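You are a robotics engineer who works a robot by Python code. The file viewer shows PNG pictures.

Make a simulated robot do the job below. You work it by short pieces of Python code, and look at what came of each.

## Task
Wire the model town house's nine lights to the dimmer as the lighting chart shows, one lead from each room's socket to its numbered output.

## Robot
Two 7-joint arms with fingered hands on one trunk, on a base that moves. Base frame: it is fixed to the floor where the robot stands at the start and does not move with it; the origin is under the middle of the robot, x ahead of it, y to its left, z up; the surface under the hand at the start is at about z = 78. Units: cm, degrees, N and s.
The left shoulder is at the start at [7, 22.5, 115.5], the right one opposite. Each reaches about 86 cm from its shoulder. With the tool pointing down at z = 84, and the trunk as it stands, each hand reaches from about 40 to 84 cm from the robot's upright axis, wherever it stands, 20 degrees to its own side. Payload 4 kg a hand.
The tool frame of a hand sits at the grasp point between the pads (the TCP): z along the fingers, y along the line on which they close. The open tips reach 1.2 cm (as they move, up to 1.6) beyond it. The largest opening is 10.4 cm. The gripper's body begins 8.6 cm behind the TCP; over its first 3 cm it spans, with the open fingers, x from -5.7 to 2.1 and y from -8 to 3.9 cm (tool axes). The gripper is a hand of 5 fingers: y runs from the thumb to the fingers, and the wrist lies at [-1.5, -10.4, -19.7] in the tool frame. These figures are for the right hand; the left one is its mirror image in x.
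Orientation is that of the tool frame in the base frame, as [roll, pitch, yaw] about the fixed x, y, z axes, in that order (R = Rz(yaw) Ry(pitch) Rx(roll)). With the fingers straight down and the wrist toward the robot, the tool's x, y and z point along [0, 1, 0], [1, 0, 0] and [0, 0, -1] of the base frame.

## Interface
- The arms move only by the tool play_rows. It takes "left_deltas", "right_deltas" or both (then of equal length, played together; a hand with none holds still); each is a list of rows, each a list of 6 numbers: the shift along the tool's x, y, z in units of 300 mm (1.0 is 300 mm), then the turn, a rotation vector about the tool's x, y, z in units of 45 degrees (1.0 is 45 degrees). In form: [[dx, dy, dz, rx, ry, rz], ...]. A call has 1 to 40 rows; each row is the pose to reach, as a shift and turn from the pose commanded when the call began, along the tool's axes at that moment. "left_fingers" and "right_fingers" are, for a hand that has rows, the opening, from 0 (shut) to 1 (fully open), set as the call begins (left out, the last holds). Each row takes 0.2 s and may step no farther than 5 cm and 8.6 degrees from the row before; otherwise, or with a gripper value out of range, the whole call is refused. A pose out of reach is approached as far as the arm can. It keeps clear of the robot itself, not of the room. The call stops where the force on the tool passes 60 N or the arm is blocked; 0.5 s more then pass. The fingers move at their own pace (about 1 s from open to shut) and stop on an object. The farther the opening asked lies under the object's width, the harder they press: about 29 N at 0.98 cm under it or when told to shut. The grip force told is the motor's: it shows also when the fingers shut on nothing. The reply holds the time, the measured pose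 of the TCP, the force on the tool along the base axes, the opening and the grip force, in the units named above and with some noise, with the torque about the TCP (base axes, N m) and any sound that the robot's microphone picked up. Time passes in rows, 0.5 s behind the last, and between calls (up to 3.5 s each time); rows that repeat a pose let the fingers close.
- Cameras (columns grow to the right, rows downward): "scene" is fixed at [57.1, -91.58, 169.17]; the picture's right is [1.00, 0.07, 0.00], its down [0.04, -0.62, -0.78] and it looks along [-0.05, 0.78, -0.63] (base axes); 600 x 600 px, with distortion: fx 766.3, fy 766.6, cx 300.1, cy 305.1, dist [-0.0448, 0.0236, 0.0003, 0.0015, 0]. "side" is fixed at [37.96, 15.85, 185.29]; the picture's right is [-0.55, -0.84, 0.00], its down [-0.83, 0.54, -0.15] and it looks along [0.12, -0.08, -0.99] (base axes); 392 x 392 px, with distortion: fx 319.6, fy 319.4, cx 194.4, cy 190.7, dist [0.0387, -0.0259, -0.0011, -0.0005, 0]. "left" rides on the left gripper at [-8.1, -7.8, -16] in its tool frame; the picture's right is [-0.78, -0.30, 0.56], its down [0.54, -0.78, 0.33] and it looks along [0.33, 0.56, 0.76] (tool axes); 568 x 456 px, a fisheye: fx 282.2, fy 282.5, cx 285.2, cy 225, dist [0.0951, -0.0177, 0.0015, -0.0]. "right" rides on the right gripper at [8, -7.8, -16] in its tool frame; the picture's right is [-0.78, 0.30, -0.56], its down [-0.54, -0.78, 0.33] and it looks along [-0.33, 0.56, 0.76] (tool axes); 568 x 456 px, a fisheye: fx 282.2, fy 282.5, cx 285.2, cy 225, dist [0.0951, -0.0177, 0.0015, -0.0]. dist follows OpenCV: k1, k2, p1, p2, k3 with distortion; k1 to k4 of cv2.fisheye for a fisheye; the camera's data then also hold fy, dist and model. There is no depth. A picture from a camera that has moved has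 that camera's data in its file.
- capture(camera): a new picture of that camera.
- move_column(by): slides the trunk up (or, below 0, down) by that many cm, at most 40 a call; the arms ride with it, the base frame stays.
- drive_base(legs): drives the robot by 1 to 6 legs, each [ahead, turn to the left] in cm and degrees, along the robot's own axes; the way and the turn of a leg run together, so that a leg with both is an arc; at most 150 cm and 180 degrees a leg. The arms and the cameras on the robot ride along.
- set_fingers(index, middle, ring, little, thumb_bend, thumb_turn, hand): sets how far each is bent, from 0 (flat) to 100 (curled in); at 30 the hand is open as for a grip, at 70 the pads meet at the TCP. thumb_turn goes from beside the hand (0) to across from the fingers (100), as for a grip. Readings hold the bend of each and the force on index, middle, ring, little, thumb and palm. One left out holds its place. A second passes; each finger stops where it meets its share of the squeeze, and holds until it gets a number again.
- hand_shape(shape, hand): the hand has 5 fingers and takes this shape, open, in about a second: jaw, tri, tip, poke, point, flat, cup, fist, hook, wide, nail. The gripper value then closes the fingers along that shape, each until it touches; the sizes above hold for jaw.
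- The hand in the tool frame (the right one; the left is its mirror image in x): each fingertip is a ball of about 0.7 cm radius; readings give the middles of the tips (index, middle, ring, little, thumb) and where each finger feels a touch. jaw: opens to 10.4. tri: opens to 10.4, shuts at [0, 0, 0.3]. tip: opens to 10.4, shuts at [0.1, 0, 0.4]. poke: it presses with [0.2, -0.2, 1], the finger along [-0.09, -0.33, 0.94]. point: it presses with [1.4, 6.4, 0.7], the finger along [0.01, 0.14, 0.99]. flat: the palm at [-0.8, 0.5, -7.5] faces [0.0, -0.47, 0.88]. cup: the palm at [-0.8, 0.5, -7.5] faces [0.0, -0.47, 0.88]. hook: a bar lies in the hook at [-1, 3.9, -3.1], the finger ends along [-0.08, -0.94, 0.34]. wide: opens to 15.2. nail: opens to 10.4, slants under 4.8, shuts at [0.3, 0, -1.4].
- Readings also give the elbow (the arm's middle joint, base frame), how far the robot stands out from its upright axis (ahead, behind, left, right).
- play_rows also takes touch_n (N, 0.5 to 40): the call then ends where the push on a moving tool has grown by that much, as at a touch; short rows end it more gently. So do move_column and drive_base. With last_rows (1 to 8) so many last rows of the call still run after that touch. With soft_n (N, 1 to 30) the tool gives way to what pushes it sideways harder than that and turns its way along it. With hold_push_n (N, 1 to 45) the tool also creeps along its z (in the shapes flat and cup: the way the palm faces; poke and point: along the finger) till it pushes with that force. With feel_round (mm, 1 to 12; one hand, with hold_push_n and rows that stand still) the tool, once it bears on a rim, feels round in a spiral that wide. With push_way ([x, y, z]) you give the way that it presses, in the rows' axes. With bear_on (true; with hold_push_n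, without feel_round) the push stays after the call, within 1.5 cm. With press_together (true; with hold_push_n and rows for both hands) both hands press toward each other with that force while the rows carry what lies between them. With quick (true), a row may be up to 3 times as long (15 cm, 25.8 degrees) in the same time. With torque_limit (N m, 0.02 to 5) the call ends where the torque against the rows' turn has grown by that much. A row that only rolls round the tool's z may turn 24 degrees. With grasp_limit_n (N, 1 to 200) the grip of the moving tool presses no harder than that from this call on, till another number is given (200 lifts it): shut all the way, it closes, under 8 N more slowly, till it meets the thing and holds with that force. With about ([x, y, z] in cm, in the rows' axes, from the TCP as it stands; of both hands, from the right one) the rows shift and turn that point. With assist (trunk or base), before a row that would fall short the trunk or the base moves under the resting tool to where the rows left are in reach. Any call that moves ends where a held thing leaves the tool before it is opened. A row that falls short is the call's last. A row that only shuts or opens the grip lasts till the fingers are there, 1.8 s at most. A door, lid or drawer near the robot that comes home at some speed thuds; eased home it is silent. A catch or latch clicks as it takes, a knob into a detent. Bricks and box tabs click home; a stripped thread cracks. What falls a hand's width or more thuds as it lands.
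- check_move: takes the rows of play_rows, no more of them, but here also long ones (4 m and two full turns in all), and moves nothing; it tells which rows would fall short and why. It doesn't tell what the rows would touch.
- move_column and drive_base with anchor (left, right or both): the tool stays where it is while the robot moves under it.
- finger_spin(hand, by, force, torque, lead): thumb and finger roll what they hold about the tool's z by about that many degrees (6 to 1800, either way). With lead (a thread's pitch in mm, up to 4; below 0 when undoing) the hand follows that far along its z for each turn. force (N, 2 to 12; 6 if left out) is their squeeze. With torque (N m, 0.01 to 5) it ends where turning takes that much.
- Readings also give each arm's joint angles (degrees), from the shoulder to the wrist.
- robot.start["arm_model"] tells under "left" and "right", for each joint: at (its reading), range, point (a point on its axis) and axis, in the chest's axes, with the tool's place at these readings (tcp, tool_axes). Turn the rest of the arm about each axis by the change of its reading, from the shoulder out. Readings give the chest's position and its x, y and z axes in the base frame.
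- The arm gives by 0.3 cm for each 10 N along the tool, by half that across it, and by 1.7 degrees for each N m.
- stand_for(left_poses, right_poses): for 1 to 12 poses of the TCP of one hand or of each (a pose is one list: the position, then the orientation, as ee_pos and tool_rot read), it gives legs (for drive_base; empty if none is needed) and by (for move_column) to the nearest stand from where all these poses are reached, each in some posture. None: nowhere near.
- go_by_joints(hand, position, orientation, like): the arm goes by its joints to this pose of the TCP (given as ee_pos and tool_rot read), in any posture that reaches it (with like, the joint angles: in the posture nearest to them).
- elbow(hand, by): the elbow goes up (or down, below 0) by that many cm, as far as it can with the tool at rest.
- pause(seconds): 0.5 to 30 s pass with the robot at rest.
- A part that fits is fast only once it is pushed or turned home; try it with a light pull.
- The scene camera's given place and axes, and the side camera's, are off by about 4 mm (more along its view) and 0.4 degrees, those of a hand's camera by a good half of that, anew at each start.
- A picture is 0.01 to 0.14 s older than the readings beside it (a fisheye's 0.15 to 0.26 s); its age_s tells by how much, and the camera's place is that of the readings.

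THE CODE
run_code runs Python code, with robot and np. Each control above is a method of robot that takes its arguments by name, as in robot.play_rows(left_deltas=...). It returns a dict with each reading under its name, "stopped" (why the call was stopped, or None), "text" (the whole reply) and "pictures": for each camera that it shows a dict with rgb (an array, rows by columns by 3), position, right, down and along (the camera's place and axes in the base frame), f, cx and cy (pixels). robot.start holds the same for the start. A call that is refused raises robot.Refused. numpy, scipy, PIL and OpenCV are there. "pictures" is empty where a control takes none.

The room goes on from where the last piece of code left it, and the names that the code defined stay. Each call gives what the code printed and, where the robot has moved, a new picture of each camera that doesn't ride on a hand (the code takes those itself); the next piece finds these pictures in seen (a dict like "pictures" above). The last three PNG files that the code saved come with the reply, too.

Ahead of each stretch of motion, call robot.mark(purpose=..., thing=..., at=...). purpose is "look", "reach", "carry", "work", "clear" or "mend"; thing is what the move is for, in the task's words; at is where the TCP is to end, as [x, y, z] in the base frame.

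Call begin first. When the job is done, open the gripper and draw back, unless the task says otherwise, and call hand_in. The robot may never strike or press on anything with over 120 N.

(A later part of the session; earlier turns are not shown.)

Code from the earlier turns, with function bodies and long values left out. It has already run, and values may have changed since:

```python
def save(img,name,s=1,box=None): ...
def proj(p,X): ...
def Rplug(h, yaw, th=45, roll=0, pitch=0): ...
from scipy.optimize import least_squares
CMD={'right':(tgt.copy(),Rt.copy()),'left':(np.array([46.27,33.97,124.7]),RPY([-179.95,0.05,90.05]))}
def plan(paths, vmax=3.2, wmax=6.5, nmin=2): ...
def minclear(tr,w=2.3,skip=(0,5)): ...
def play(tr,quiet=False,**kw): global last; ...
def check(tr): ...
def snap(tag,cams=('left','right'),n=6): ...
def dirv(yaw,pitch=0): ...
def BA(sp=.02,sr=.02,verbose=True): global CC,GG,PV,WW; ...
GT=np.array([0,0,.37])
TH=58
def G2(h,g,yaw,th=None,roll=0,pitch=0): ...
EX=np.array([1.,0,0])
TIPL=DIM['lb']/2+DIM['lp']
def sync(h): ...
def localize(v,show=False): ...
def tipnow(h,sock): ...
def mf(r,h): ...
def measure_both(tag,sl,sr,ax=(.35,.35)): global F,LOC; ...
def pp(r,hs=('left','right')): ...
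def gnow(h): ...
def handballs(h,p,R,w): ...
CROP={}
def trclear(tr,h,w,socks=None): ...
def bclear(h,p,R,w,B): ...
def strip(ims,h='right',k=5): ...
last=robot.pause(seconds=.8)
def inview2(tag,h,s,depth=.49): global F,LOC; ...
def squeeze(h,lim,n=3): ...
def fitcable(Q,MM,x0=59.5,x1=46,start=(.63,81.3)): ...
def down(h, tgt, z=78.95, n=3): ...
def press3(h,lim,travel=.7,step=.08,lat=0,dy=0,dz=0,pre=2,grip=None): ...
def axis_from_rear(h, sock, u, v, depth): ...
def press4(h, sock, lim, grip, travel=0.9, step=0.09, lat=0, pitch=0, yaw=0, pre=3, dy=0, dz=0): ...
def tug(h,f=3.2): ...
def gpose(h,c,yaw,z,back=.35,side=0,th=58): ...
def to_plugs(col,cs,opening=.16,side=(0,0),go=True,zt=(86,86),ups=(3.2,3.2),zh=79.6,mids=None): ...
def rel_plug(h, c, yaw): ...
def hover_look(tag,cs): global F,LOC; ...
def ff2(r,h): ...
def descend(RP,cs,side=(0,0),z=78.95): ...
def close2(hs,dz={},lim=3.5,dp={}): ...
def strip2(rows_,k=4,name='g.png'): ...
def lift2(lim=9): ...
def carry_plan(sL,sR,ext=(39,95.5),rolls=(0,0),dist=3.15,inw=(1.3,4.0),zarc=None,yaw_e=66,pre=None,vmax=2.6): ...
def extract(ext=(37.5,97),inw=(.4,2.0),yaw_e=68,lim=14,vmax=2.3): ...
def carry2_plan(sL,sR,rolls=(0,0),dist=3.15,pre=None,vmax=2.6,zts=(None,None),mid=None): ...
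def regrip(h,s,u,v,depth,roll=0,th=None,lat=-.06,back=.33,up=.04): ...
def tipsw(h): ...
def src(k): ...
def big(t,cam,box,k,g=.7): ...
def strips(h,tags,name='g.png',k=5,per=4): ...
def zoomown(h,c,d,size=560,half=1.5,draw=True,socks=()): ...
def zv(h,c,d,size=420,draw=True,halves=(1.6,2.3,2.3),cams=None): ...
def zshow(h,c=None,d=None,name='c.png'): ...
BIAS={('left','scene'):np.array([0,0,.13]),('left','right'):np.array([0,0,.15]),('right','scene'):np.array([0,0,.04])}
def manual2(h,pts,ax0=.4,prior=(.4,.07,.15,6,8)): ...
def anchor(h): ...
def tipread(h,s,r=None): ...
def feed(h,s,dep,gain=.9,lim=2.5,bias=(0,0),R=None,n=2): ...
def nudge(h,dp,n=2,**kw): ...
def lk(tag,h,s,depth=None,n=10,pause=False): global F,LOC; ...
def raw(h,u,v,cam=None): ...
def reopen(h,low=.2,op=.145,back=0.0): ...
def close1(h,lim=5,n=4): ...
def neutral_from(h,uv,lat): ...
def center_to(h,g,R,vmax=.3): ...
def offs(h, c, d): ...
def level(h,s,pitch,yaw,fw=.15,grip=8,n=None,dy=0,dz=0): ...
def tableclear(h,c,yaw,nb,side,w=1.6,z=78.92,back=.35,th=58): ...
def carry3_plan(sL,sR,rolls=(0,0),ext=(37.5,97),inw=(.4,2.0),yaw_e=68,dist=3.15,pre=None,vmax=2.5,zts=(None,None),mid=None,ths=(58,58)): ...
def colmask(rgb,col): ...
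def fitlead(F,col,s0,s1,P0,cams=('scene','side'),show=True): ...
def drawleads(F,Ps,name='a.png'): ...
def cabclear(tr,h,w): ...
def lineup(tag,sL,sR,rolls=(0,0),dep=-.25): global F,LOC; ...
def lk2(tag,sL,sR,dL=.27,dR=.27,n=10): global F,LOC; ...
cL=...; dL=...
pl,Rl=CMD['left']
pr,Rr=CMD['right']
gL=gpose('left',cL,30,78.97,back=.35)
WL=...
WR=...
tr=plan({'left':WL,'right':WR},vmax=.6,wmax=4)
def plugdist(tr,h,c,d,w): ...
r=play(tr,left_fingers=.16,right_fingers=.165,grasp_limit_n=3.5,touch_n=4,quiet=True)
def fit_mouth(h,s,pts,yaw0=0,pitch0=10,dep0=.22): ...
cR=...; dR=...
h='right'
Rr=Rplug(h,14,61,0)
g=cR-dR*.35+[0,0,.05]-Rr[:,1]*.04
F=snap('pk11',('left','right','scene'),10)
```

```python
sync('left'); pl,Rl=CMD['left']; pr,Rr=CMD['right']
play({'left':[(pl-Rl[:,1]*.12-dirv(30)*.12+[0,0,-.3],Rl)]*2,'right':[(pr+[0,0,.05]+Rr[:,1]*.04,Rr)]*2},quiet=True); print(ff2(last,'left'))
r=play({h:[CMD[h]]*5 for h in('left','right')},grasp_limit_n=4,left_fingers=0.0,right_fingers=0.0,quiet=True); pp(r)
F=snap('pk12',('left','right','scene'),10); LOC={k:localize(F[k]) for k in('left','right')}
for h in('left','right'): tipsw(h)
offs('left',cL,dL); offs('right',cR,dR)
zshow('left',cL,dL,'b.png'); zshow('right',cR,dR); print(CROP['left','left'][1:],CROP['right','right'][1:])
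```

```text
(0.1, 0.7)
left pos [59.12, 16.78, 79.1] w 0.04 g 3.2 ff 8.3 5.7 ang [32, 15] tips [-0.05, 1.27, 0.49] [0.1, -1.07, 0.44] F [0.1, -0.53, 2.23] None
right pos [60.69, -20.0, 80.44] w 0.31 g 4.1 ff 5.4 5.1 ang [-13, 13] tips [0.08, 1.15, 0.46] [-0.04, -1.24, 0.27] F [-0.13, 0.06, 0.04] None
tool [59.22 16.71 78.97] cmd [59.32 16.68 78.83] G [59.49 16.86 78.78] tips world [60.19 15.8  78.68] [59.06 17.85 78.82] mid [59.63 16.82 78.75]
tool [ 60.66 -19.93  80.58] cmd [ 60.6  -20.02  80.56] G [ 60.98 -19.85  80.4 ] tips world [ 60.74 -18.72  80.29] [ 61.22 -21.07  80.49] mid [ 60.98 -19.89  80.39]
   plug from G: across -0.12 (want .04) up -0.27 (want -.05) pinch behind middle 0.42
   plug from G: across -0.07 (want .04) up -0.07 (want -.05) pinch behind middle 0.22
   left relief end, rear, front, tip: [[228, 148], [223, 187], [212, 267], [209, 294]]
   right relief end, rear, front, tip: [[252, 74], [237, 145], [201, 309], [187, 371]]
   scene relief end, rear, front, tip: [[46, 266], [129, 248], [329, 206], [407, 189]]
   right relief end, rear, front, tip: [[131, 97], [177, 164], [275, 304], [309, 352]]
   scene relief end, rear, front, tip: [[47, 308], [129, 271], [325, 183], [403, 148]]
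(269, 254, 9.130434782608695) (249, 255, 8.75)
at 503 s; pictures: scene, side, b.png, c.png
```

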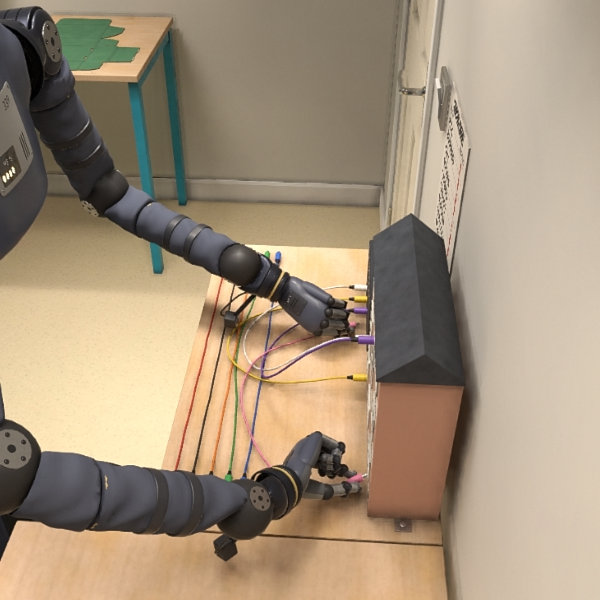

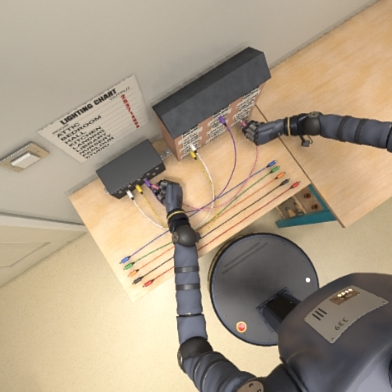

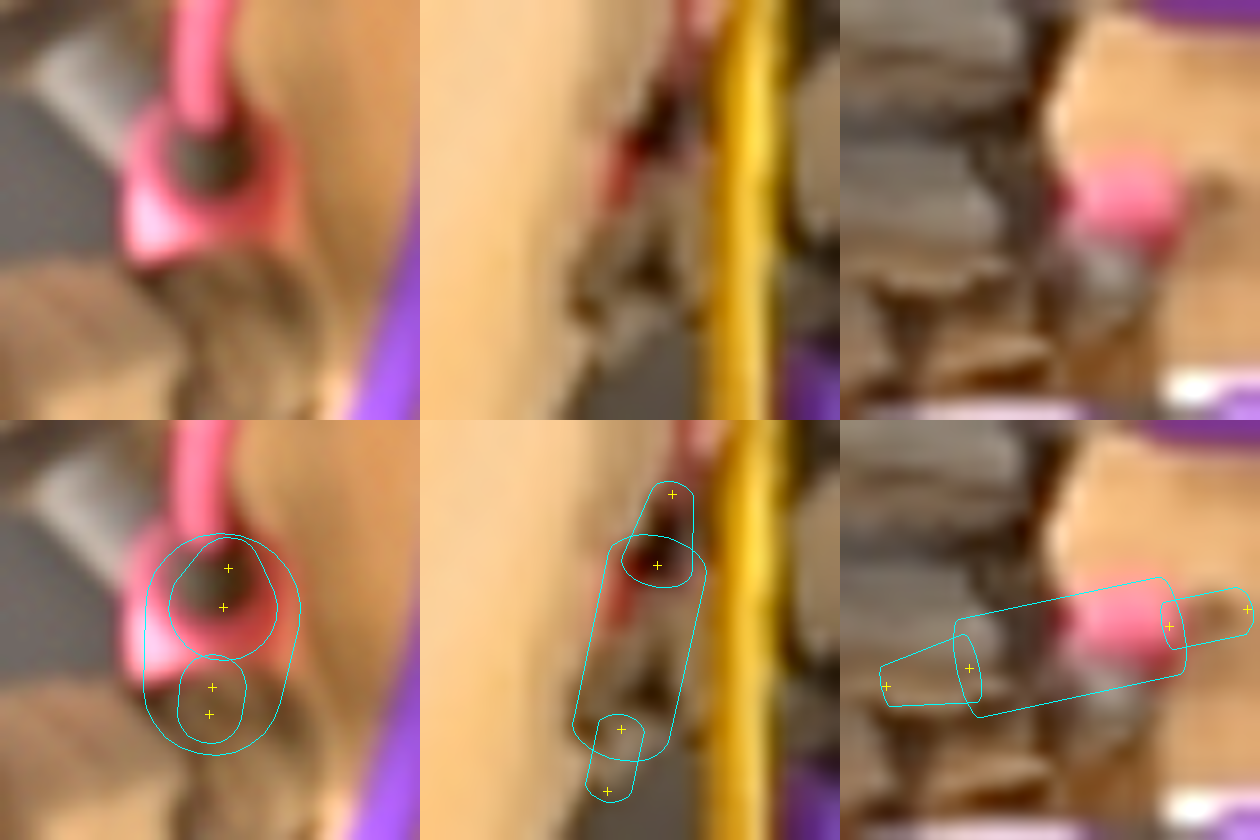

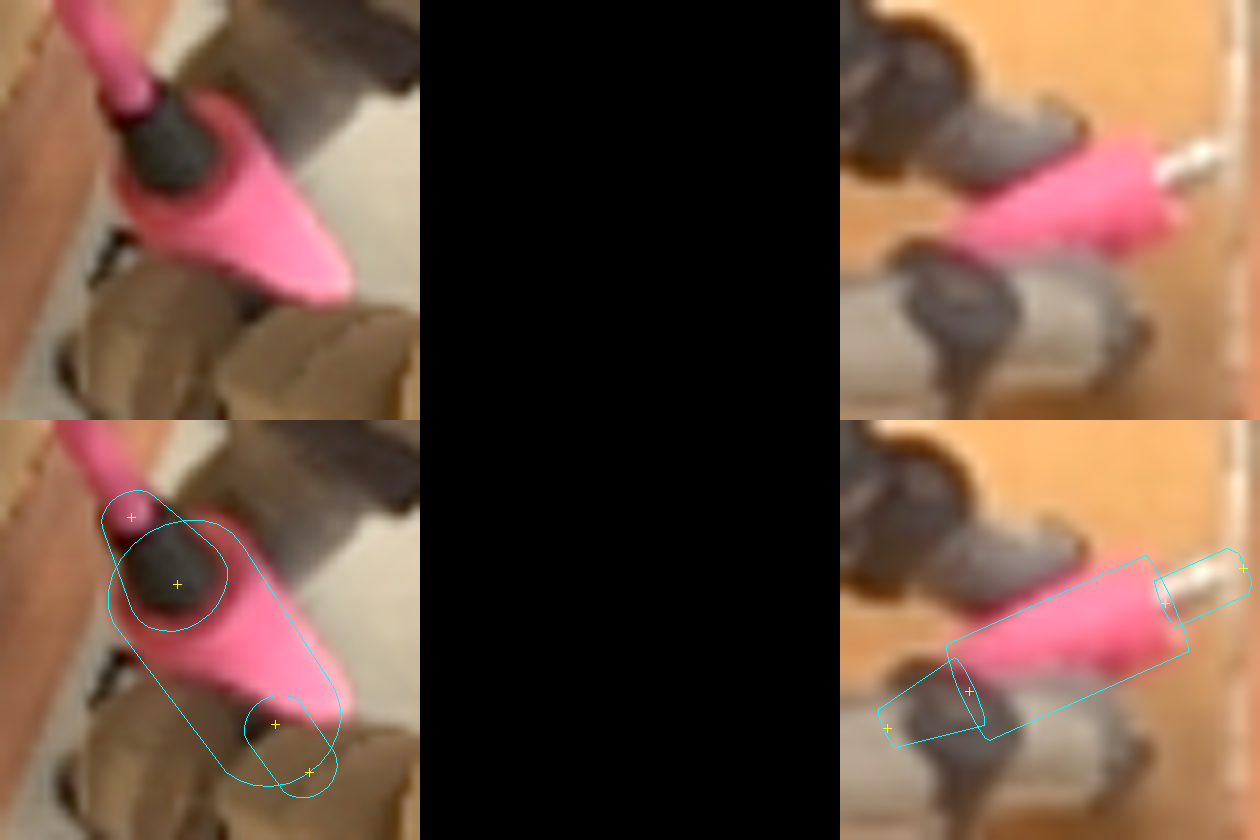

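```python
h='right'; sync('left'); sync('right'); s='PARLOUR'
o=WW[s]+[.08,0,0]; G0=gnow(h); P0=cR+dR*((G0-cR)@dR)+[0,.03,.02]; off=CMD[h][1].T@(P0-CMD[h][0]); L=np.linalg.norm(P0-o); d0=(o-P0)/L
y0,p0_=np.degrees([np.arctan2(d0[1],d0[0]),np.arcsin(d0[2])]); print(L,y0,p0_,off)
pl,Rl=CMD['left']; e=G2('left',WW[9]+[-3.05,0,.28],2,roll=4)
trL=plan({'left':[(pl+[0,-.05,.3],Rl),(pl+[.15,-.7,.9],Rplug('left',26,58,1)),G2('left',[59.8,15.35,80.5],12,roll=3),e]},vmax=.6,wmax=4.5)['left']; n=len(trL); trR=[]
for i in range(1,n+1):
    u=i/n; u=u*u*(3-2*u)*.5+u*.5; R=Rplug(h,14*(1-u),61-7*u,0); d=dirv(y0*(1-u),p0_*(1-u)); trR.append((o-d*(L-.1*min(1,3*u)-.2*u)-R@off,R))
tr={'left':trL+[trL[-1]],'right':trR+[trR[-1]]}; print(n,check(tr),minclear(tr,.7))
robot.mark(purpose='mend',thing='level the pink house plug and bring the dimmer plug back to output 9',at=list(trR[-1][0]))
r=play(tr,grasp_limit_n=8,quiet=True); pp(r)
measure_both('pk13',9,None,ax=(.45,.35)); zshow('left',name='b.png'); zshow('right',WW[s]+[.26-TIPL,0,0],EX); print(CROP['left','left'][1:],CROP['right','right'][1:])
```

```text
2.3509029172133147 14.560390944152505 24.456011322714353 [ 0.02048653 -0.04220212  0.42454493]
10 every row is in reach {'left': {'dimmer': (2.96, 1, 1), 'table': (0.94, 1, 0)}, 'right': {'house': (2.52, 11, 9), 'table': (2.12, 25, 0)}}
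left pos [59.74, 15.2, 81.3] w 0.0 g 3.2 ff 5.9 5.9 ang [18, 27] tips [-0.06, 1.09, 0.45] [0.11, -1.08, 0.33] F [-0.2, -0.1, 0.2] None
right pos [60.55, -19.37, 81.46] w 0.36 g 8.0 ff 9.5 9.0 ang [-1, 11] tips [0.11, 1.02, 0.4] [-0.02, -1.24, 0.37] F [-2.3, -0.2, -2.1] None
  localize left [-0.02 -0.07  0.04  0.03 -0.03 -0.08] 16 pts, median err 0.36 max 1.0
  localize right [ 0.01  0.04 -0.04 -0.01  0.03  0.05] 14 pts, median err 0.16 max 0.4
  inhand left ax,lat,up,yaw,pitch [-0.03  0.   -0.01  0.01  0.01] sd [0.04 0.04 0.04 0.3  0.3 ]
  inhand left ax,lat,up,yaw,pitch [ 0.   -0.04 -0.16  0.45 -2.97] sd [0.01 0.01 0.01 0.43 0.33]
   left ax 0.42 c [60.38 15.12 80.77] d [ 0.998  0.03  -0.054] tip [62.53 15.19 80.66]
    left tool [59.67 15.04 81.31] cmd [59.7  15.03 81.58] meas [59.73, 15.2, 81.27] tip-socket [-0.53  0.14 -0.45]
   left relief end, rear, front, tip: [[192, 111], [204, 168], [229, 285], [238, 325]]
   right relief end, rear, front, tip: [[257, 48], [241, 130], [203, 319], [189, 392]]
   scene relief end, rear, front, tip: [[22, 208], [111, 214], [326, 228], [411, 234]]
   right relief end, rear, front, tip: [[208, 106], [213, 169], [222, 299], [225, 344]]
   left relief end, rear, front, tip: [[182, 54], [203, 134], [252, 319], [270, 389]]
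   scene relief end, rear, front, tip: [[23, 218], [114, 223], [332, 235], [419, 239]]
(270, 253, 9.130434782608695) (252, 255, 9.130434782608695)
at 506 s; pictures: scene, side, a.png, b.png, c.png
```

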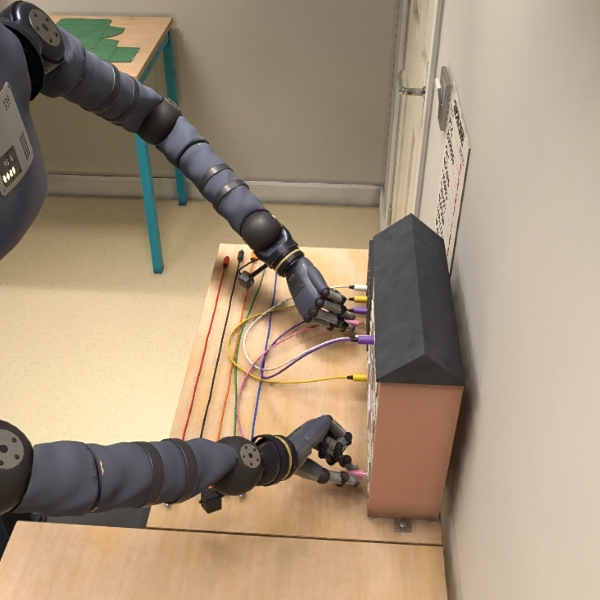

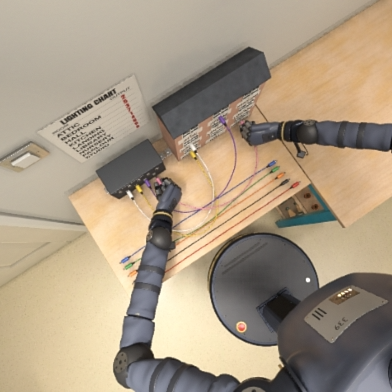

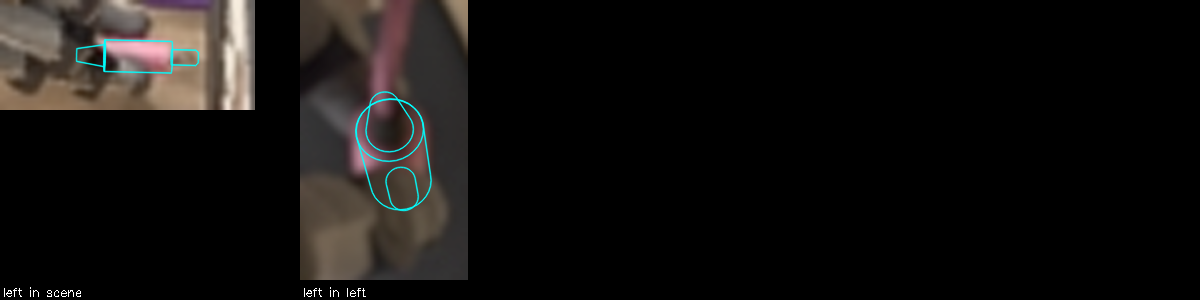

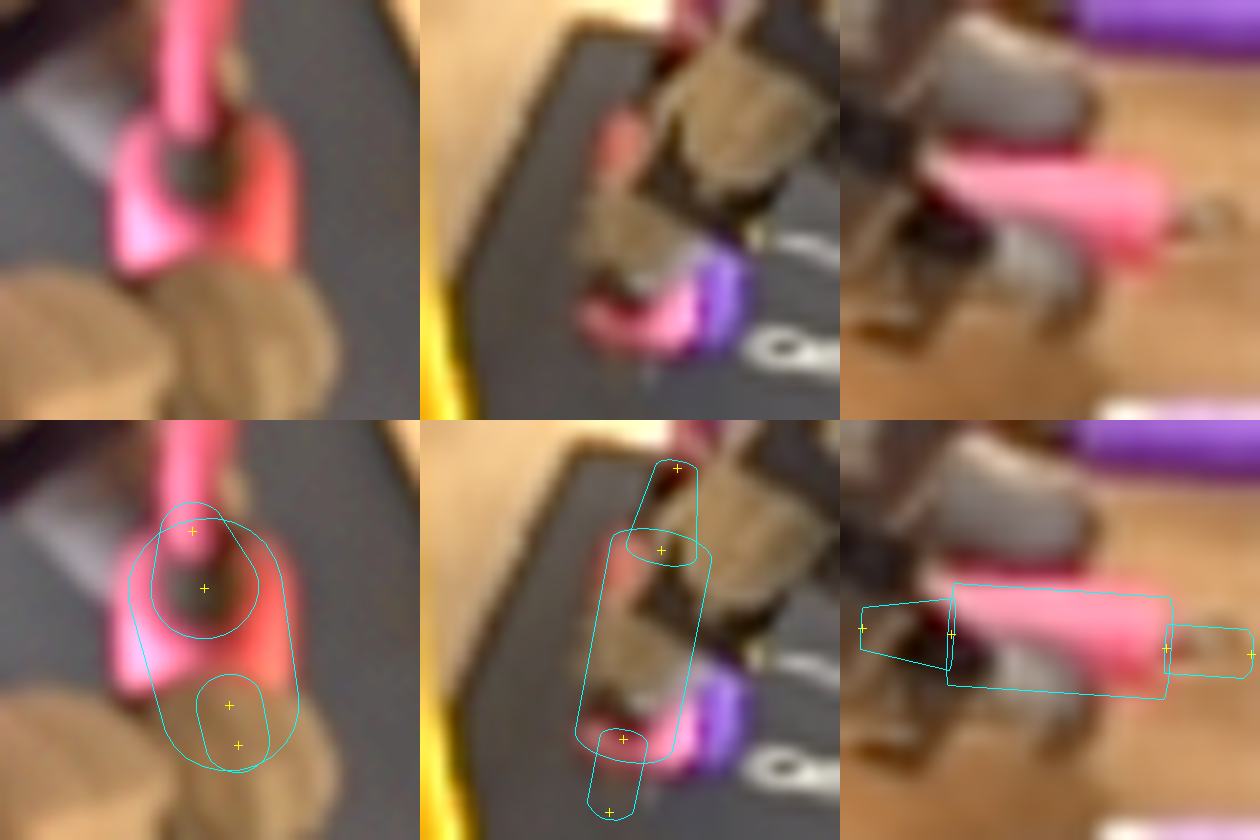

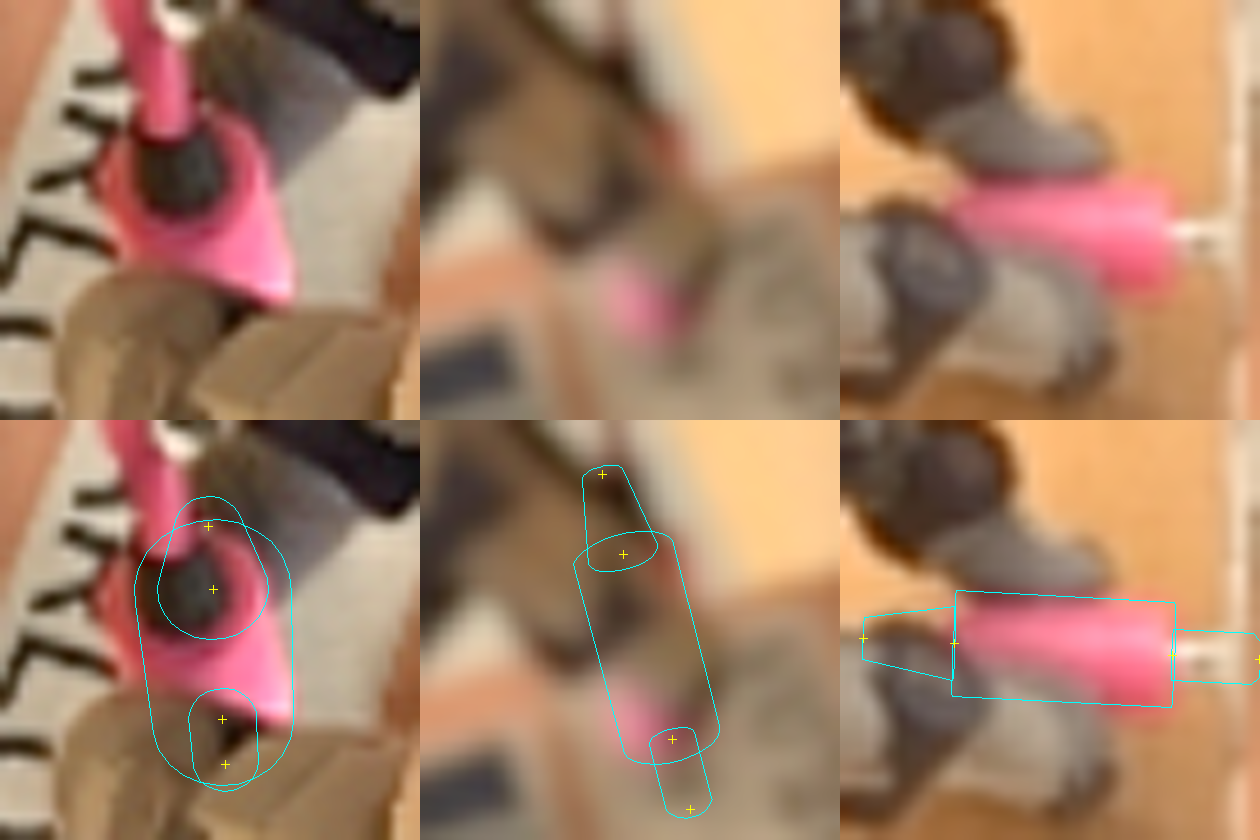

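```python
pp(last); print(raw('right',180,178),raw('left',205,170))
cR,dR=fit_mouth('right','PARLOUR',[('right',-1.2,180,178,3),('right',-2.2,160,118,8),('scene',1.2,331,238,4),('left',1.2,235,312,12)],0,4,.26); offs('right',cR,dR); tipsw('right')
manual2('left',[('left',-1.2,205,170,3),('left',-2.2,190,115,10),('right',1.2,218,322,8),('scene',1.2,326,217,5),('scene',2.15,402,218,7)],.45,prior=(.4,.1,.2,6,8)); print(tipnow('left',9))
strips('right',['pk12','pk13','pu28','pu29','w73','w74'],per=6,k=4)
```

```text
left pos [59.73, 15.2, 81.27] w 0.0 g 3.4 ff 5.9 5.9 ang [16, 23] tips [-0.06, 1.09, 0.45] [0.11, -1.08, 0.33] F [0.39, -0.11, -0.18] None
right pos [60.54, -19.37, 81.46] w 0.36 g 7.6 ff 9.4 9.0 ang [3, 2] tips [0.11, 1.02, 0.4] [-0.02, -1.24, 0.37] F [-1.25, 0.29, -1.76] None
[271.26904762 274.05      ] [292.00714286 271.17380952]
res [-0.1  0.   0.3 -0.  -0.1 -0.2  1.6  0.3  0.1 -0.  -0.3 -0.2  0.4] c [ 61.11 -19.43  81.21] yaw,pitch 2.5 3.9 depth 0.24 rear-axis [-0.15 -0.2 ]
   plug from G: across -0.07 (want .04) up -0.12 (want -.05) pinch behind middle 0.21
tool [ 60.59 -19.37  81.53] cmd [ 60.71 -19.3   81.6 ] G [ 60.89 -19.37  81.31] tips world [ 60.85 -18.35  81.2 ] [ 60.91 -20.61  81.33] mid [ 60.88 -19.48  81.27]
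left x [-0.07 -0.06 -0.13  1.09 -2.07] sd [0.04 0.04 0.04 1.99 1.63] res [-0.2 -0.1  0.5 -0.1  0.3 -0.3 -0.4 -0.2  1.   0.5 -0.2 -0.6 -0.7  0.2 -0.3] 
   c [60.35 15.14 80.8 ] yaw,pitch [ 1.  -2.2] tip [62.49 15.18 80.72]
[-0.57  0.12 -0.39]
at 506 s; pictures: g.png
```

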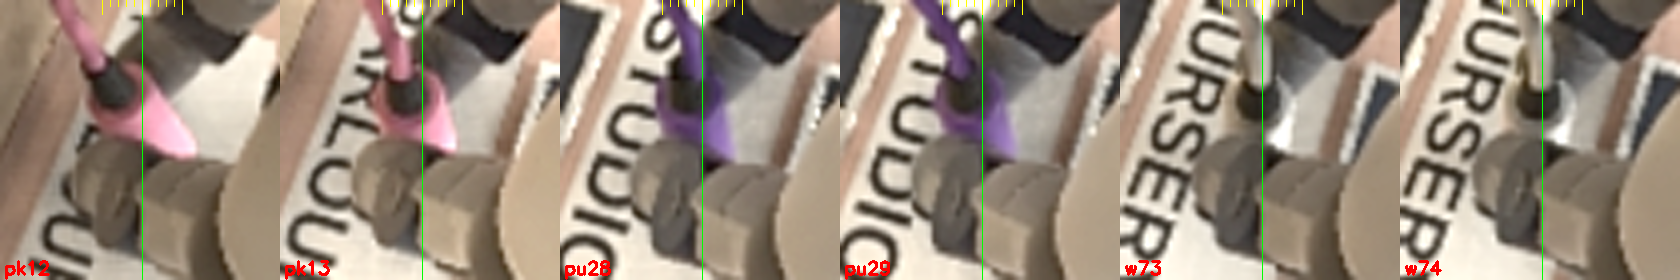

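```python
h='right'; s='PARLOUR'
robot.mark(purpose='work',thing='push the pink plug into the parlour socket',at=list(CMD[h][0]+[.75,0,.15]))
r=press4(h,s,6,13,travel=.9,step=.1,pitch=4.5,yaw=-2,pre=2)
lk('pk14',h,s,.45); print(CROP[h,h][1:])
```

```text
right press: moved [0.33 0.1  0.18] F [-1.8, -0.1, -0.4] g 12.8 ff 13.7 13.7 ang [4, -8] tips [0.18, 1.02, 0.39] [0.13, -1.09, 0.27] ['stopped in row 9 (right hand): the force on the tool changed by as muc']
right rigid tip [ 0.81 -0.18 -0.18] tool [ 61.05 -19.53  81.76] reading [60.87, -19.27, 81.64] cmd [ 60.94 -19.27  81.64]
   right relief end, rear, front, tip: [[186, 105], [205, 166], [243, 292], [256, 335]]
   left relief end, rear, front, tip: [[174, 52], [195, 131], [244, 316], [263, 386]]
   scene relief end, rear, front, tip: [[27, 206], [118, 211], [337, 222], [423, 227]]
(248, 250, 8.75)
at 508 s; pictures: scene, side, c.png
```

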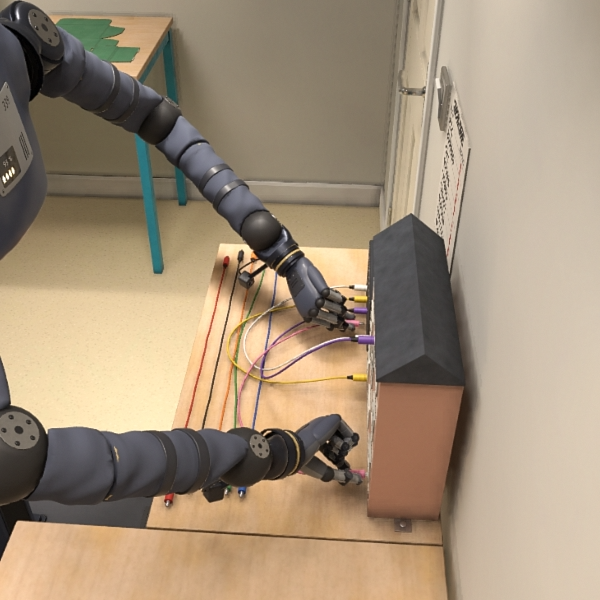

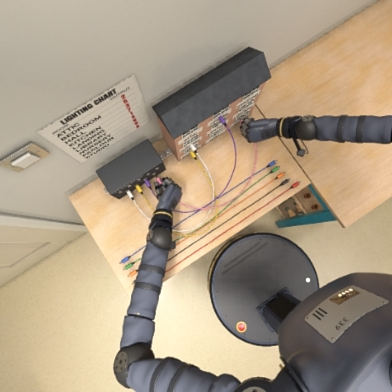

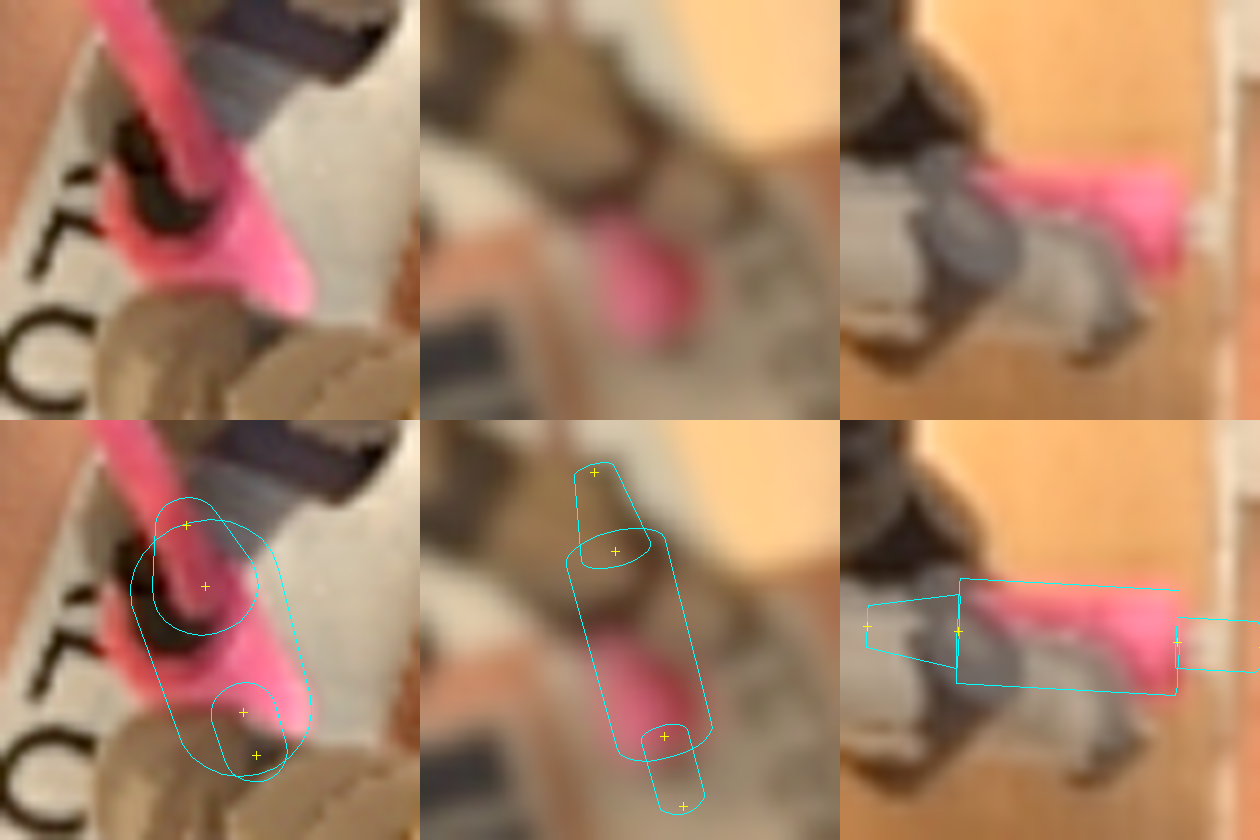

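```python
lk('pk15',h,s,.5,pause=True); pp(last,['right']); print(last['right_touch'],CROP[h,h][1:]); tipsw(h)
save(np.hstack([F['left']['rgb'],F['right']['rgb']]),'h.png')
```

```text
right rigid tip [ 0.71 -0.23 -0.28] tool [ 60.96 -19.59  81.66] reading [60.94, -19.39, 81.42] cmd [ 60.94 -19.27  81.64]
   right relief end, rear, front, tip: [[185, 106], [204, 170], [242, 300], [255, 345]]
   left relief end, rear, front, tip: [[176, 37], [198, 122], [250, 318], [270, 393]]
   scene relief end, rear, front, tip: [[18, 206], [109, 211], [328, 223], [415, 227]]
right pos [60.94, -19.39, 81.42] w 0.32 g 12.9 ff 0.0 0.0 ang None tips [0.3, 0.29, 0.21] [0.56, -0.61, 0.2] F [-3.28, -1.56, -3.18] None
Traceback (most recent call last):
  File "code256", line 1, in <module>
    lk('pk15',h,s,.5,pause=True); pp(last,['right']); print(last['right_touch'],CROP[h,h][1:]); tipsw(h)
                                                            ~~~~^^^^^^^^^^^^^^^
KeyError: 'right_touch'
at 509 s; pictures: scene, side, c.png
```

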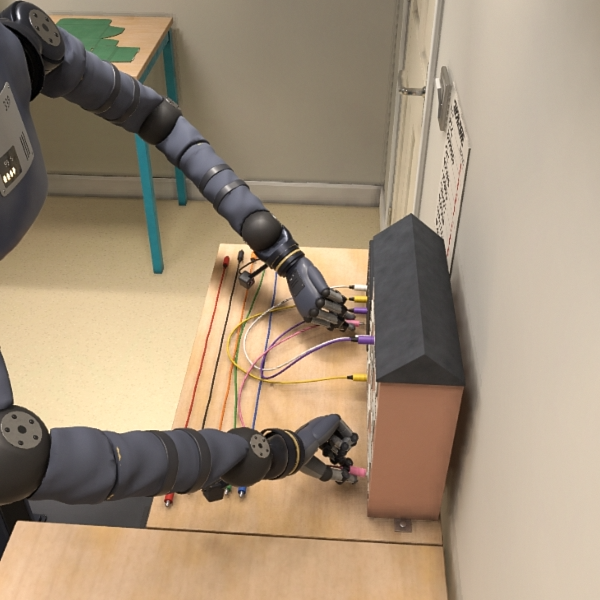

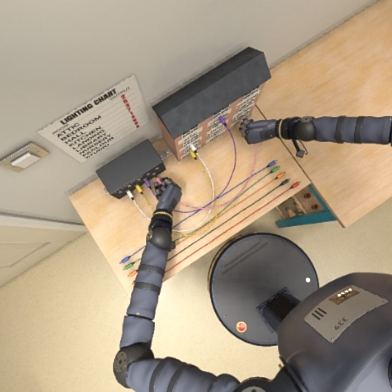

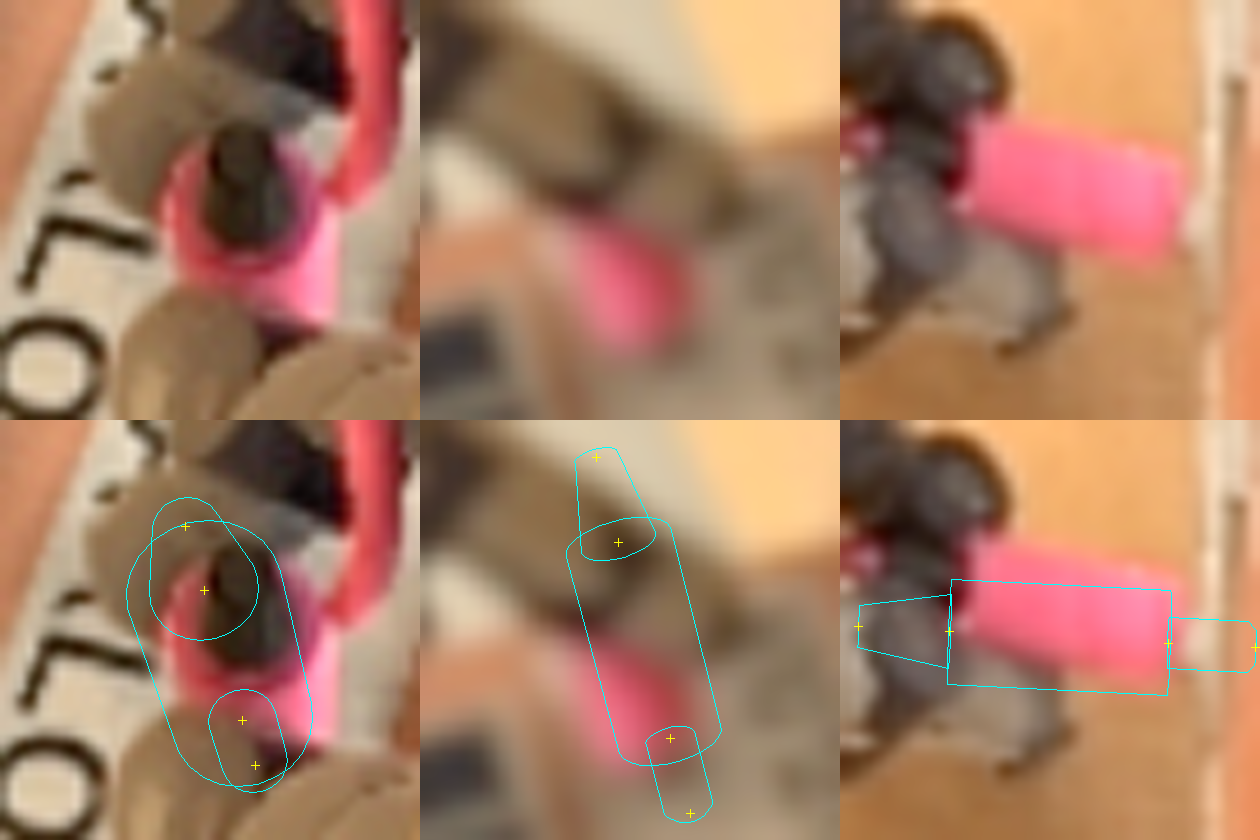

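```python
robot.mark(purpose='mend',thing='release the pink house plug',at=list(CMD[h][0]))
r=play({h:[CMD[h]]*2},quiet=True,grasp_limit_n=5,right_fingers=.165); pp(r,['right'])
lk('pk16',h,s,.55); tipsw(h); save(np.hstack([F['left']['rgb'],F['right']['rgb']]),'h.png')
```

```text
right pos [60.76, -19.43, 81.37] w 1.8 g 0.0 ff 0.0 0.1 ang None tips [0.02, 1.54, 0.39] [-0.05, -1.69, 0.31] F [-0.86, -0.25, -2.01] None
right rigid tip [ 0.62 -0.03 -0.49] tool [ 60.86 -19.39  81.46] reading [60.76, -19.43, 81.37] cmd [ 60.94 -19.27  81.64]
   right relief end, rear, front, tip: [[188, 102], [206, 164], [242, 291], [255, 334]]
   left relief end, rear, front, tip: [[172, 36], [194, 121], [246, 317], [266, 392]]
   scene relief end, rear, front, tip: [[23, 206], [114, 211], [333, 223], [419, 227]]
tool [ 60.86 -19.39  81.46] cmd [ 60.94 -19.27  81.64] G [ 61.14 -19.4   81.21] tips world [ 61.19 -17.86  81.18] [ 61.07 -21.08  81.29] mid [ 61.13 -19.47  81.24]
at 511 s; pictures: scene, side, c.png, h.png
```

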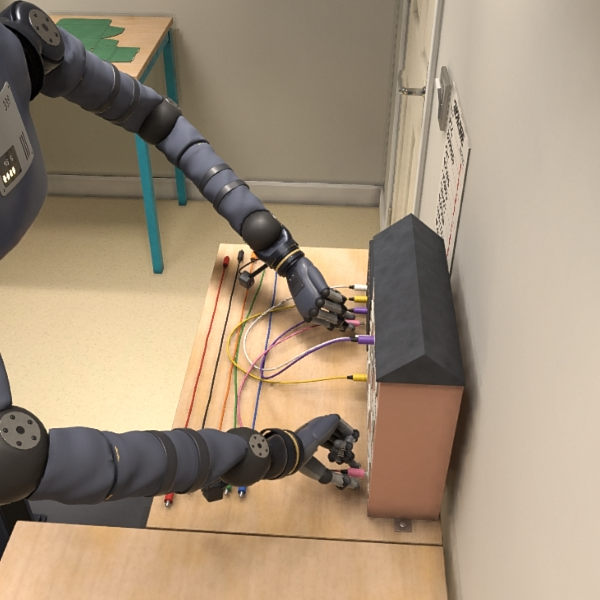

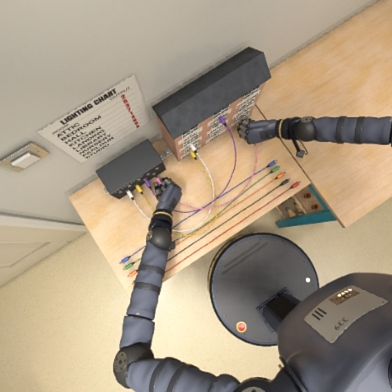

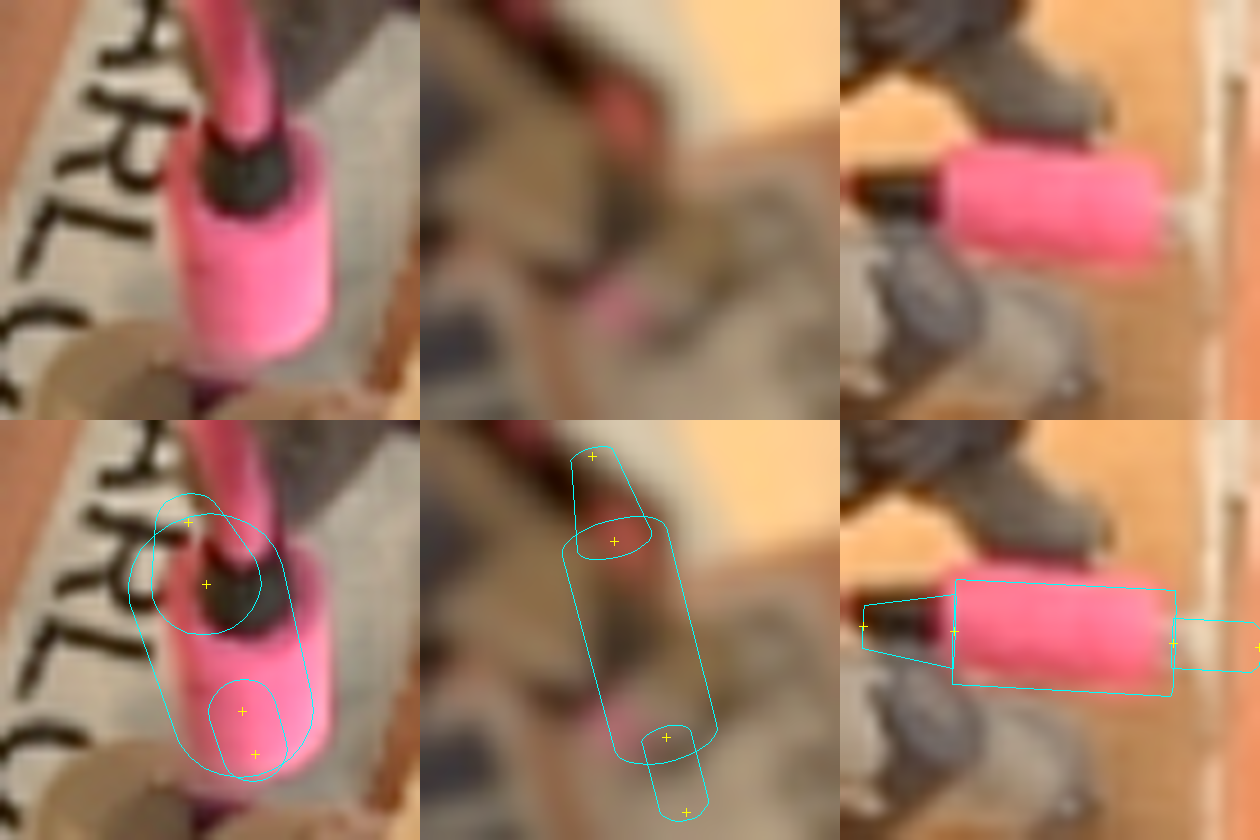

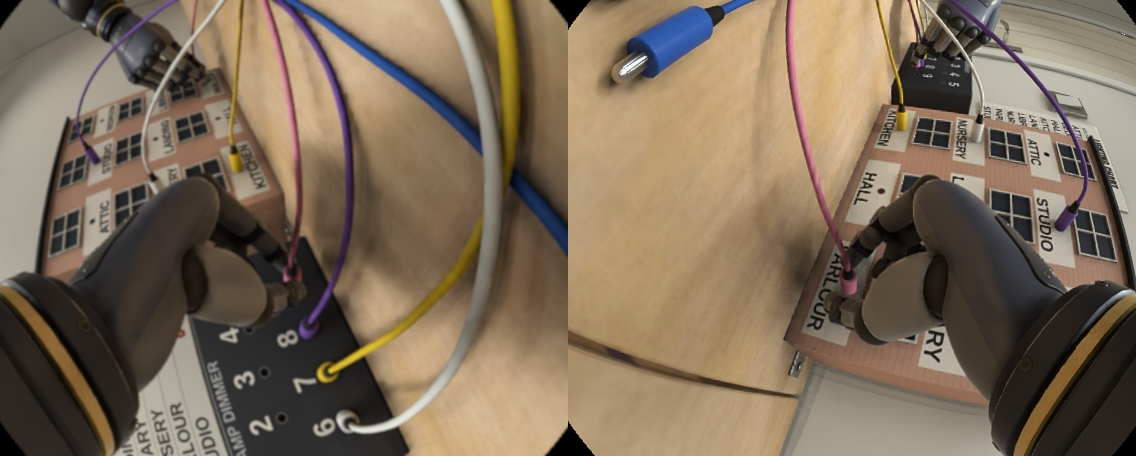

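```python
cR,dR=fit_mouth(h,s,[('right',-1.2,247,177,3),('right',-2.2,243,120,8),('right',1.2,262,305,8),('scene',1.2,320,211,4),('scene',-1.2,102,198,5)],0,-5,.43)
def center_on(h,c,d,roll=0,th=None,back=.35,up=.05,lat=.04):
    sync(h); yw,pt=np.degrees([np.arctan2(d[1],d[0]),np.arcsin(d[2])]); R=Rplug(h,yw,TH+pt if th is None else th,roll); u=np.cross(d,R[:,1]); u*=np.sign(u[2])
    return center_to(h,c-d*back+u*up-R[:,1]*lat,R,vmax=.35)
center_on(h,cR,dR)
F=snap('pk17',('left','right','scene'),10); LOC={k:localize(F[k]) for k in('left','right')}; tipsw(h); offs(h,cR,dR); zshow(h,cR,dR); print(CROP[h,h][1:],mf(last,h))
```

```text
res [-0.2  0.2 -0.   0.3 -1.  -1.8  0.1  0.8  0.3 -0.9  0.1 -0.  -0.3 -0.3  1.4] c [ 61.28 -19.39  81.57] yaw,pitch 1.3 -5.4 depth 0.41 rear-axis [-0.08  0.35]
move G [-0.2  -0.05  0.44]
(0.0, 0.1)
tool [ 60.84 -19.43  82.13] cmd [ 60.65 -19.45  81.88] G [ 61.13 -19.42  81.9 ] tips world [ 61.11 -17.88  81.88] [ 61.14 -21.11  81.98] mid [ 61.12 -19.5   81.93]
   plug from G: across 0.02 (want .04) up -0.32 (want -.05) pinch behind middle 0.18
   right relief end, rear, front, tip: [[225, 106], [222, 166], [217, 290], [215, 332]]
   left relief end, rear, front, tip: [[158, 50], [189, 133], [263, 325], [291, 398]]
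   scene relief end, rear, front, tip: [[26, 200], [117, 209], [334, 230], [419, 238]]
(247, 254, 9.130434782608695) [-1.0, 0.4, -0.5]
at 512 s; pictures: scene, side, c.png
```

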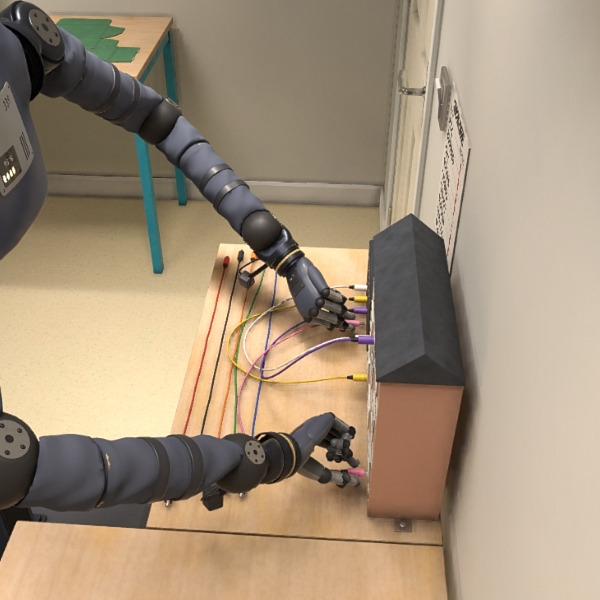

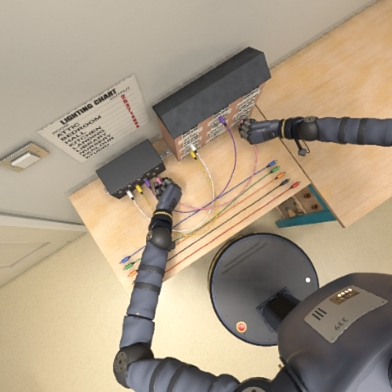

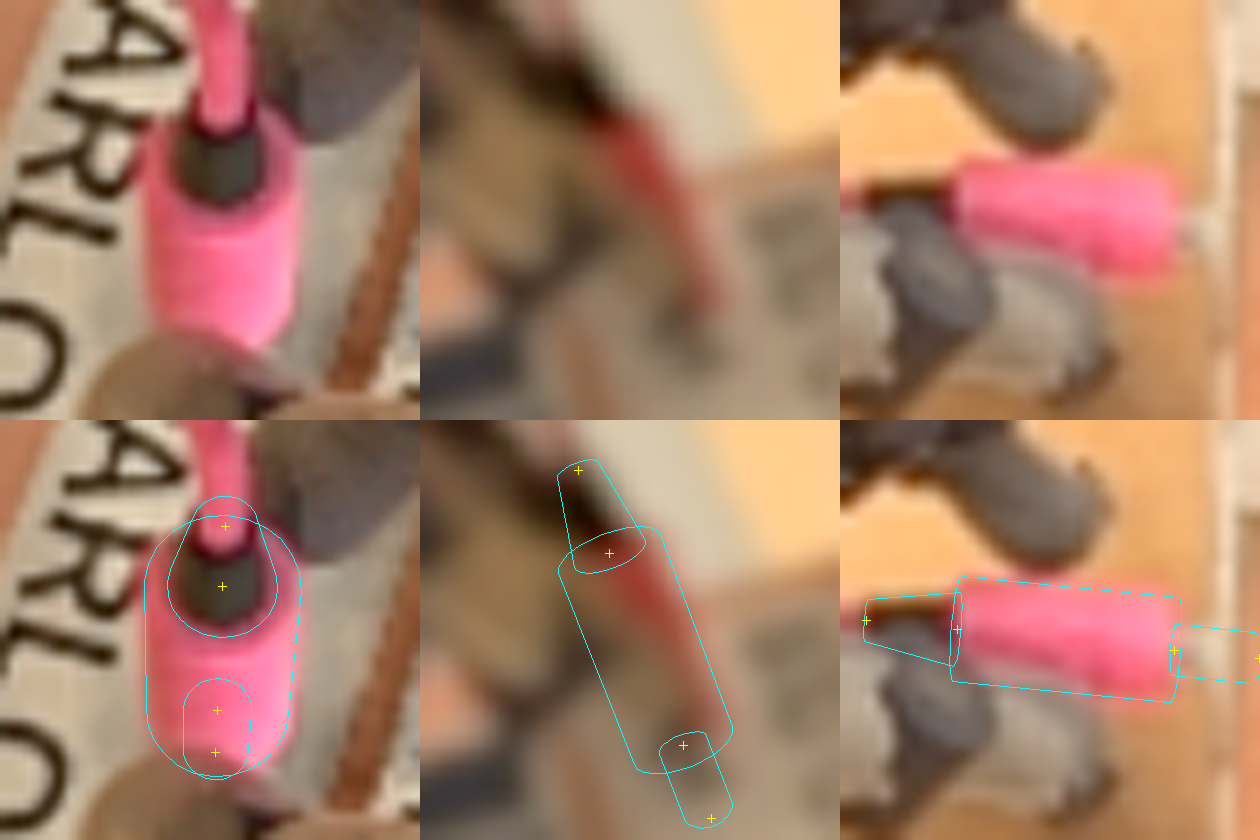

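```python
def finecenter(h,c,d,tag,back=.35,up=.05,lat=.04,tol=.05,gain=.7,it=3):
    global F,LOC
    for i in range(it+1):
        q,pt,Rt=LOC[h]; u=np.cross(d,Rt[:,1]); u*=np.sign(u[2]); e=(c-d*back+u*up-Rt[:,1]*lat)-(pt+Rt@GT)
        print('   error along %.2f across %.2f up %.2f'%(e@d,e@Rt[:,1],e@u))
        if (abs(e@u)<tol and abs(e@Rt[:,1])<.12 and abs(e@d)<.25) or i==it: break
        p,R=CMD[h]; play({h:[(p+e*gain,R)]*2},quiet=True)
        F[h]=snap(tag,(h,),8)[h]; LOC[h]=localize(F[h])
finecenter(h,cR,dR,'pk18')
F=snap('pk18',('left','right','scene'),10); LOC={k:localize(F[k]) for k in('left','right')}; offs(h,cR,dR); zshow(h,cR,dR); print(CROP[h,h][1:],mf(last,h))
```

```text
error along -0.17 across -0.02 up -0.27
   error along -0.08 across -0.02 up -0.22
   error along 0.03 across -0.01 up -0.11
   error along 0.03 across -0.02 up -0.02
   plug from G: across 0.02 (want .04) up -0.07 (want -.05) pinch behind middle 0.38
   right relief end, rear, front, tip: [[231, 110], [227, 169], [218, 290], [215, 331]]
   left relief end, rear, front, tip: [[155, 48], [187, 131], [260, 322], [288, 395]]
   scene relief end, rear, front, tip: [[26, 200], [117, 209], [334, 230], [419, 238]]
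(250, 256, 9.130434782608695) [-0.3, 1.6, 0.2]
at 513 s; pictures: scene, side, c.png
```

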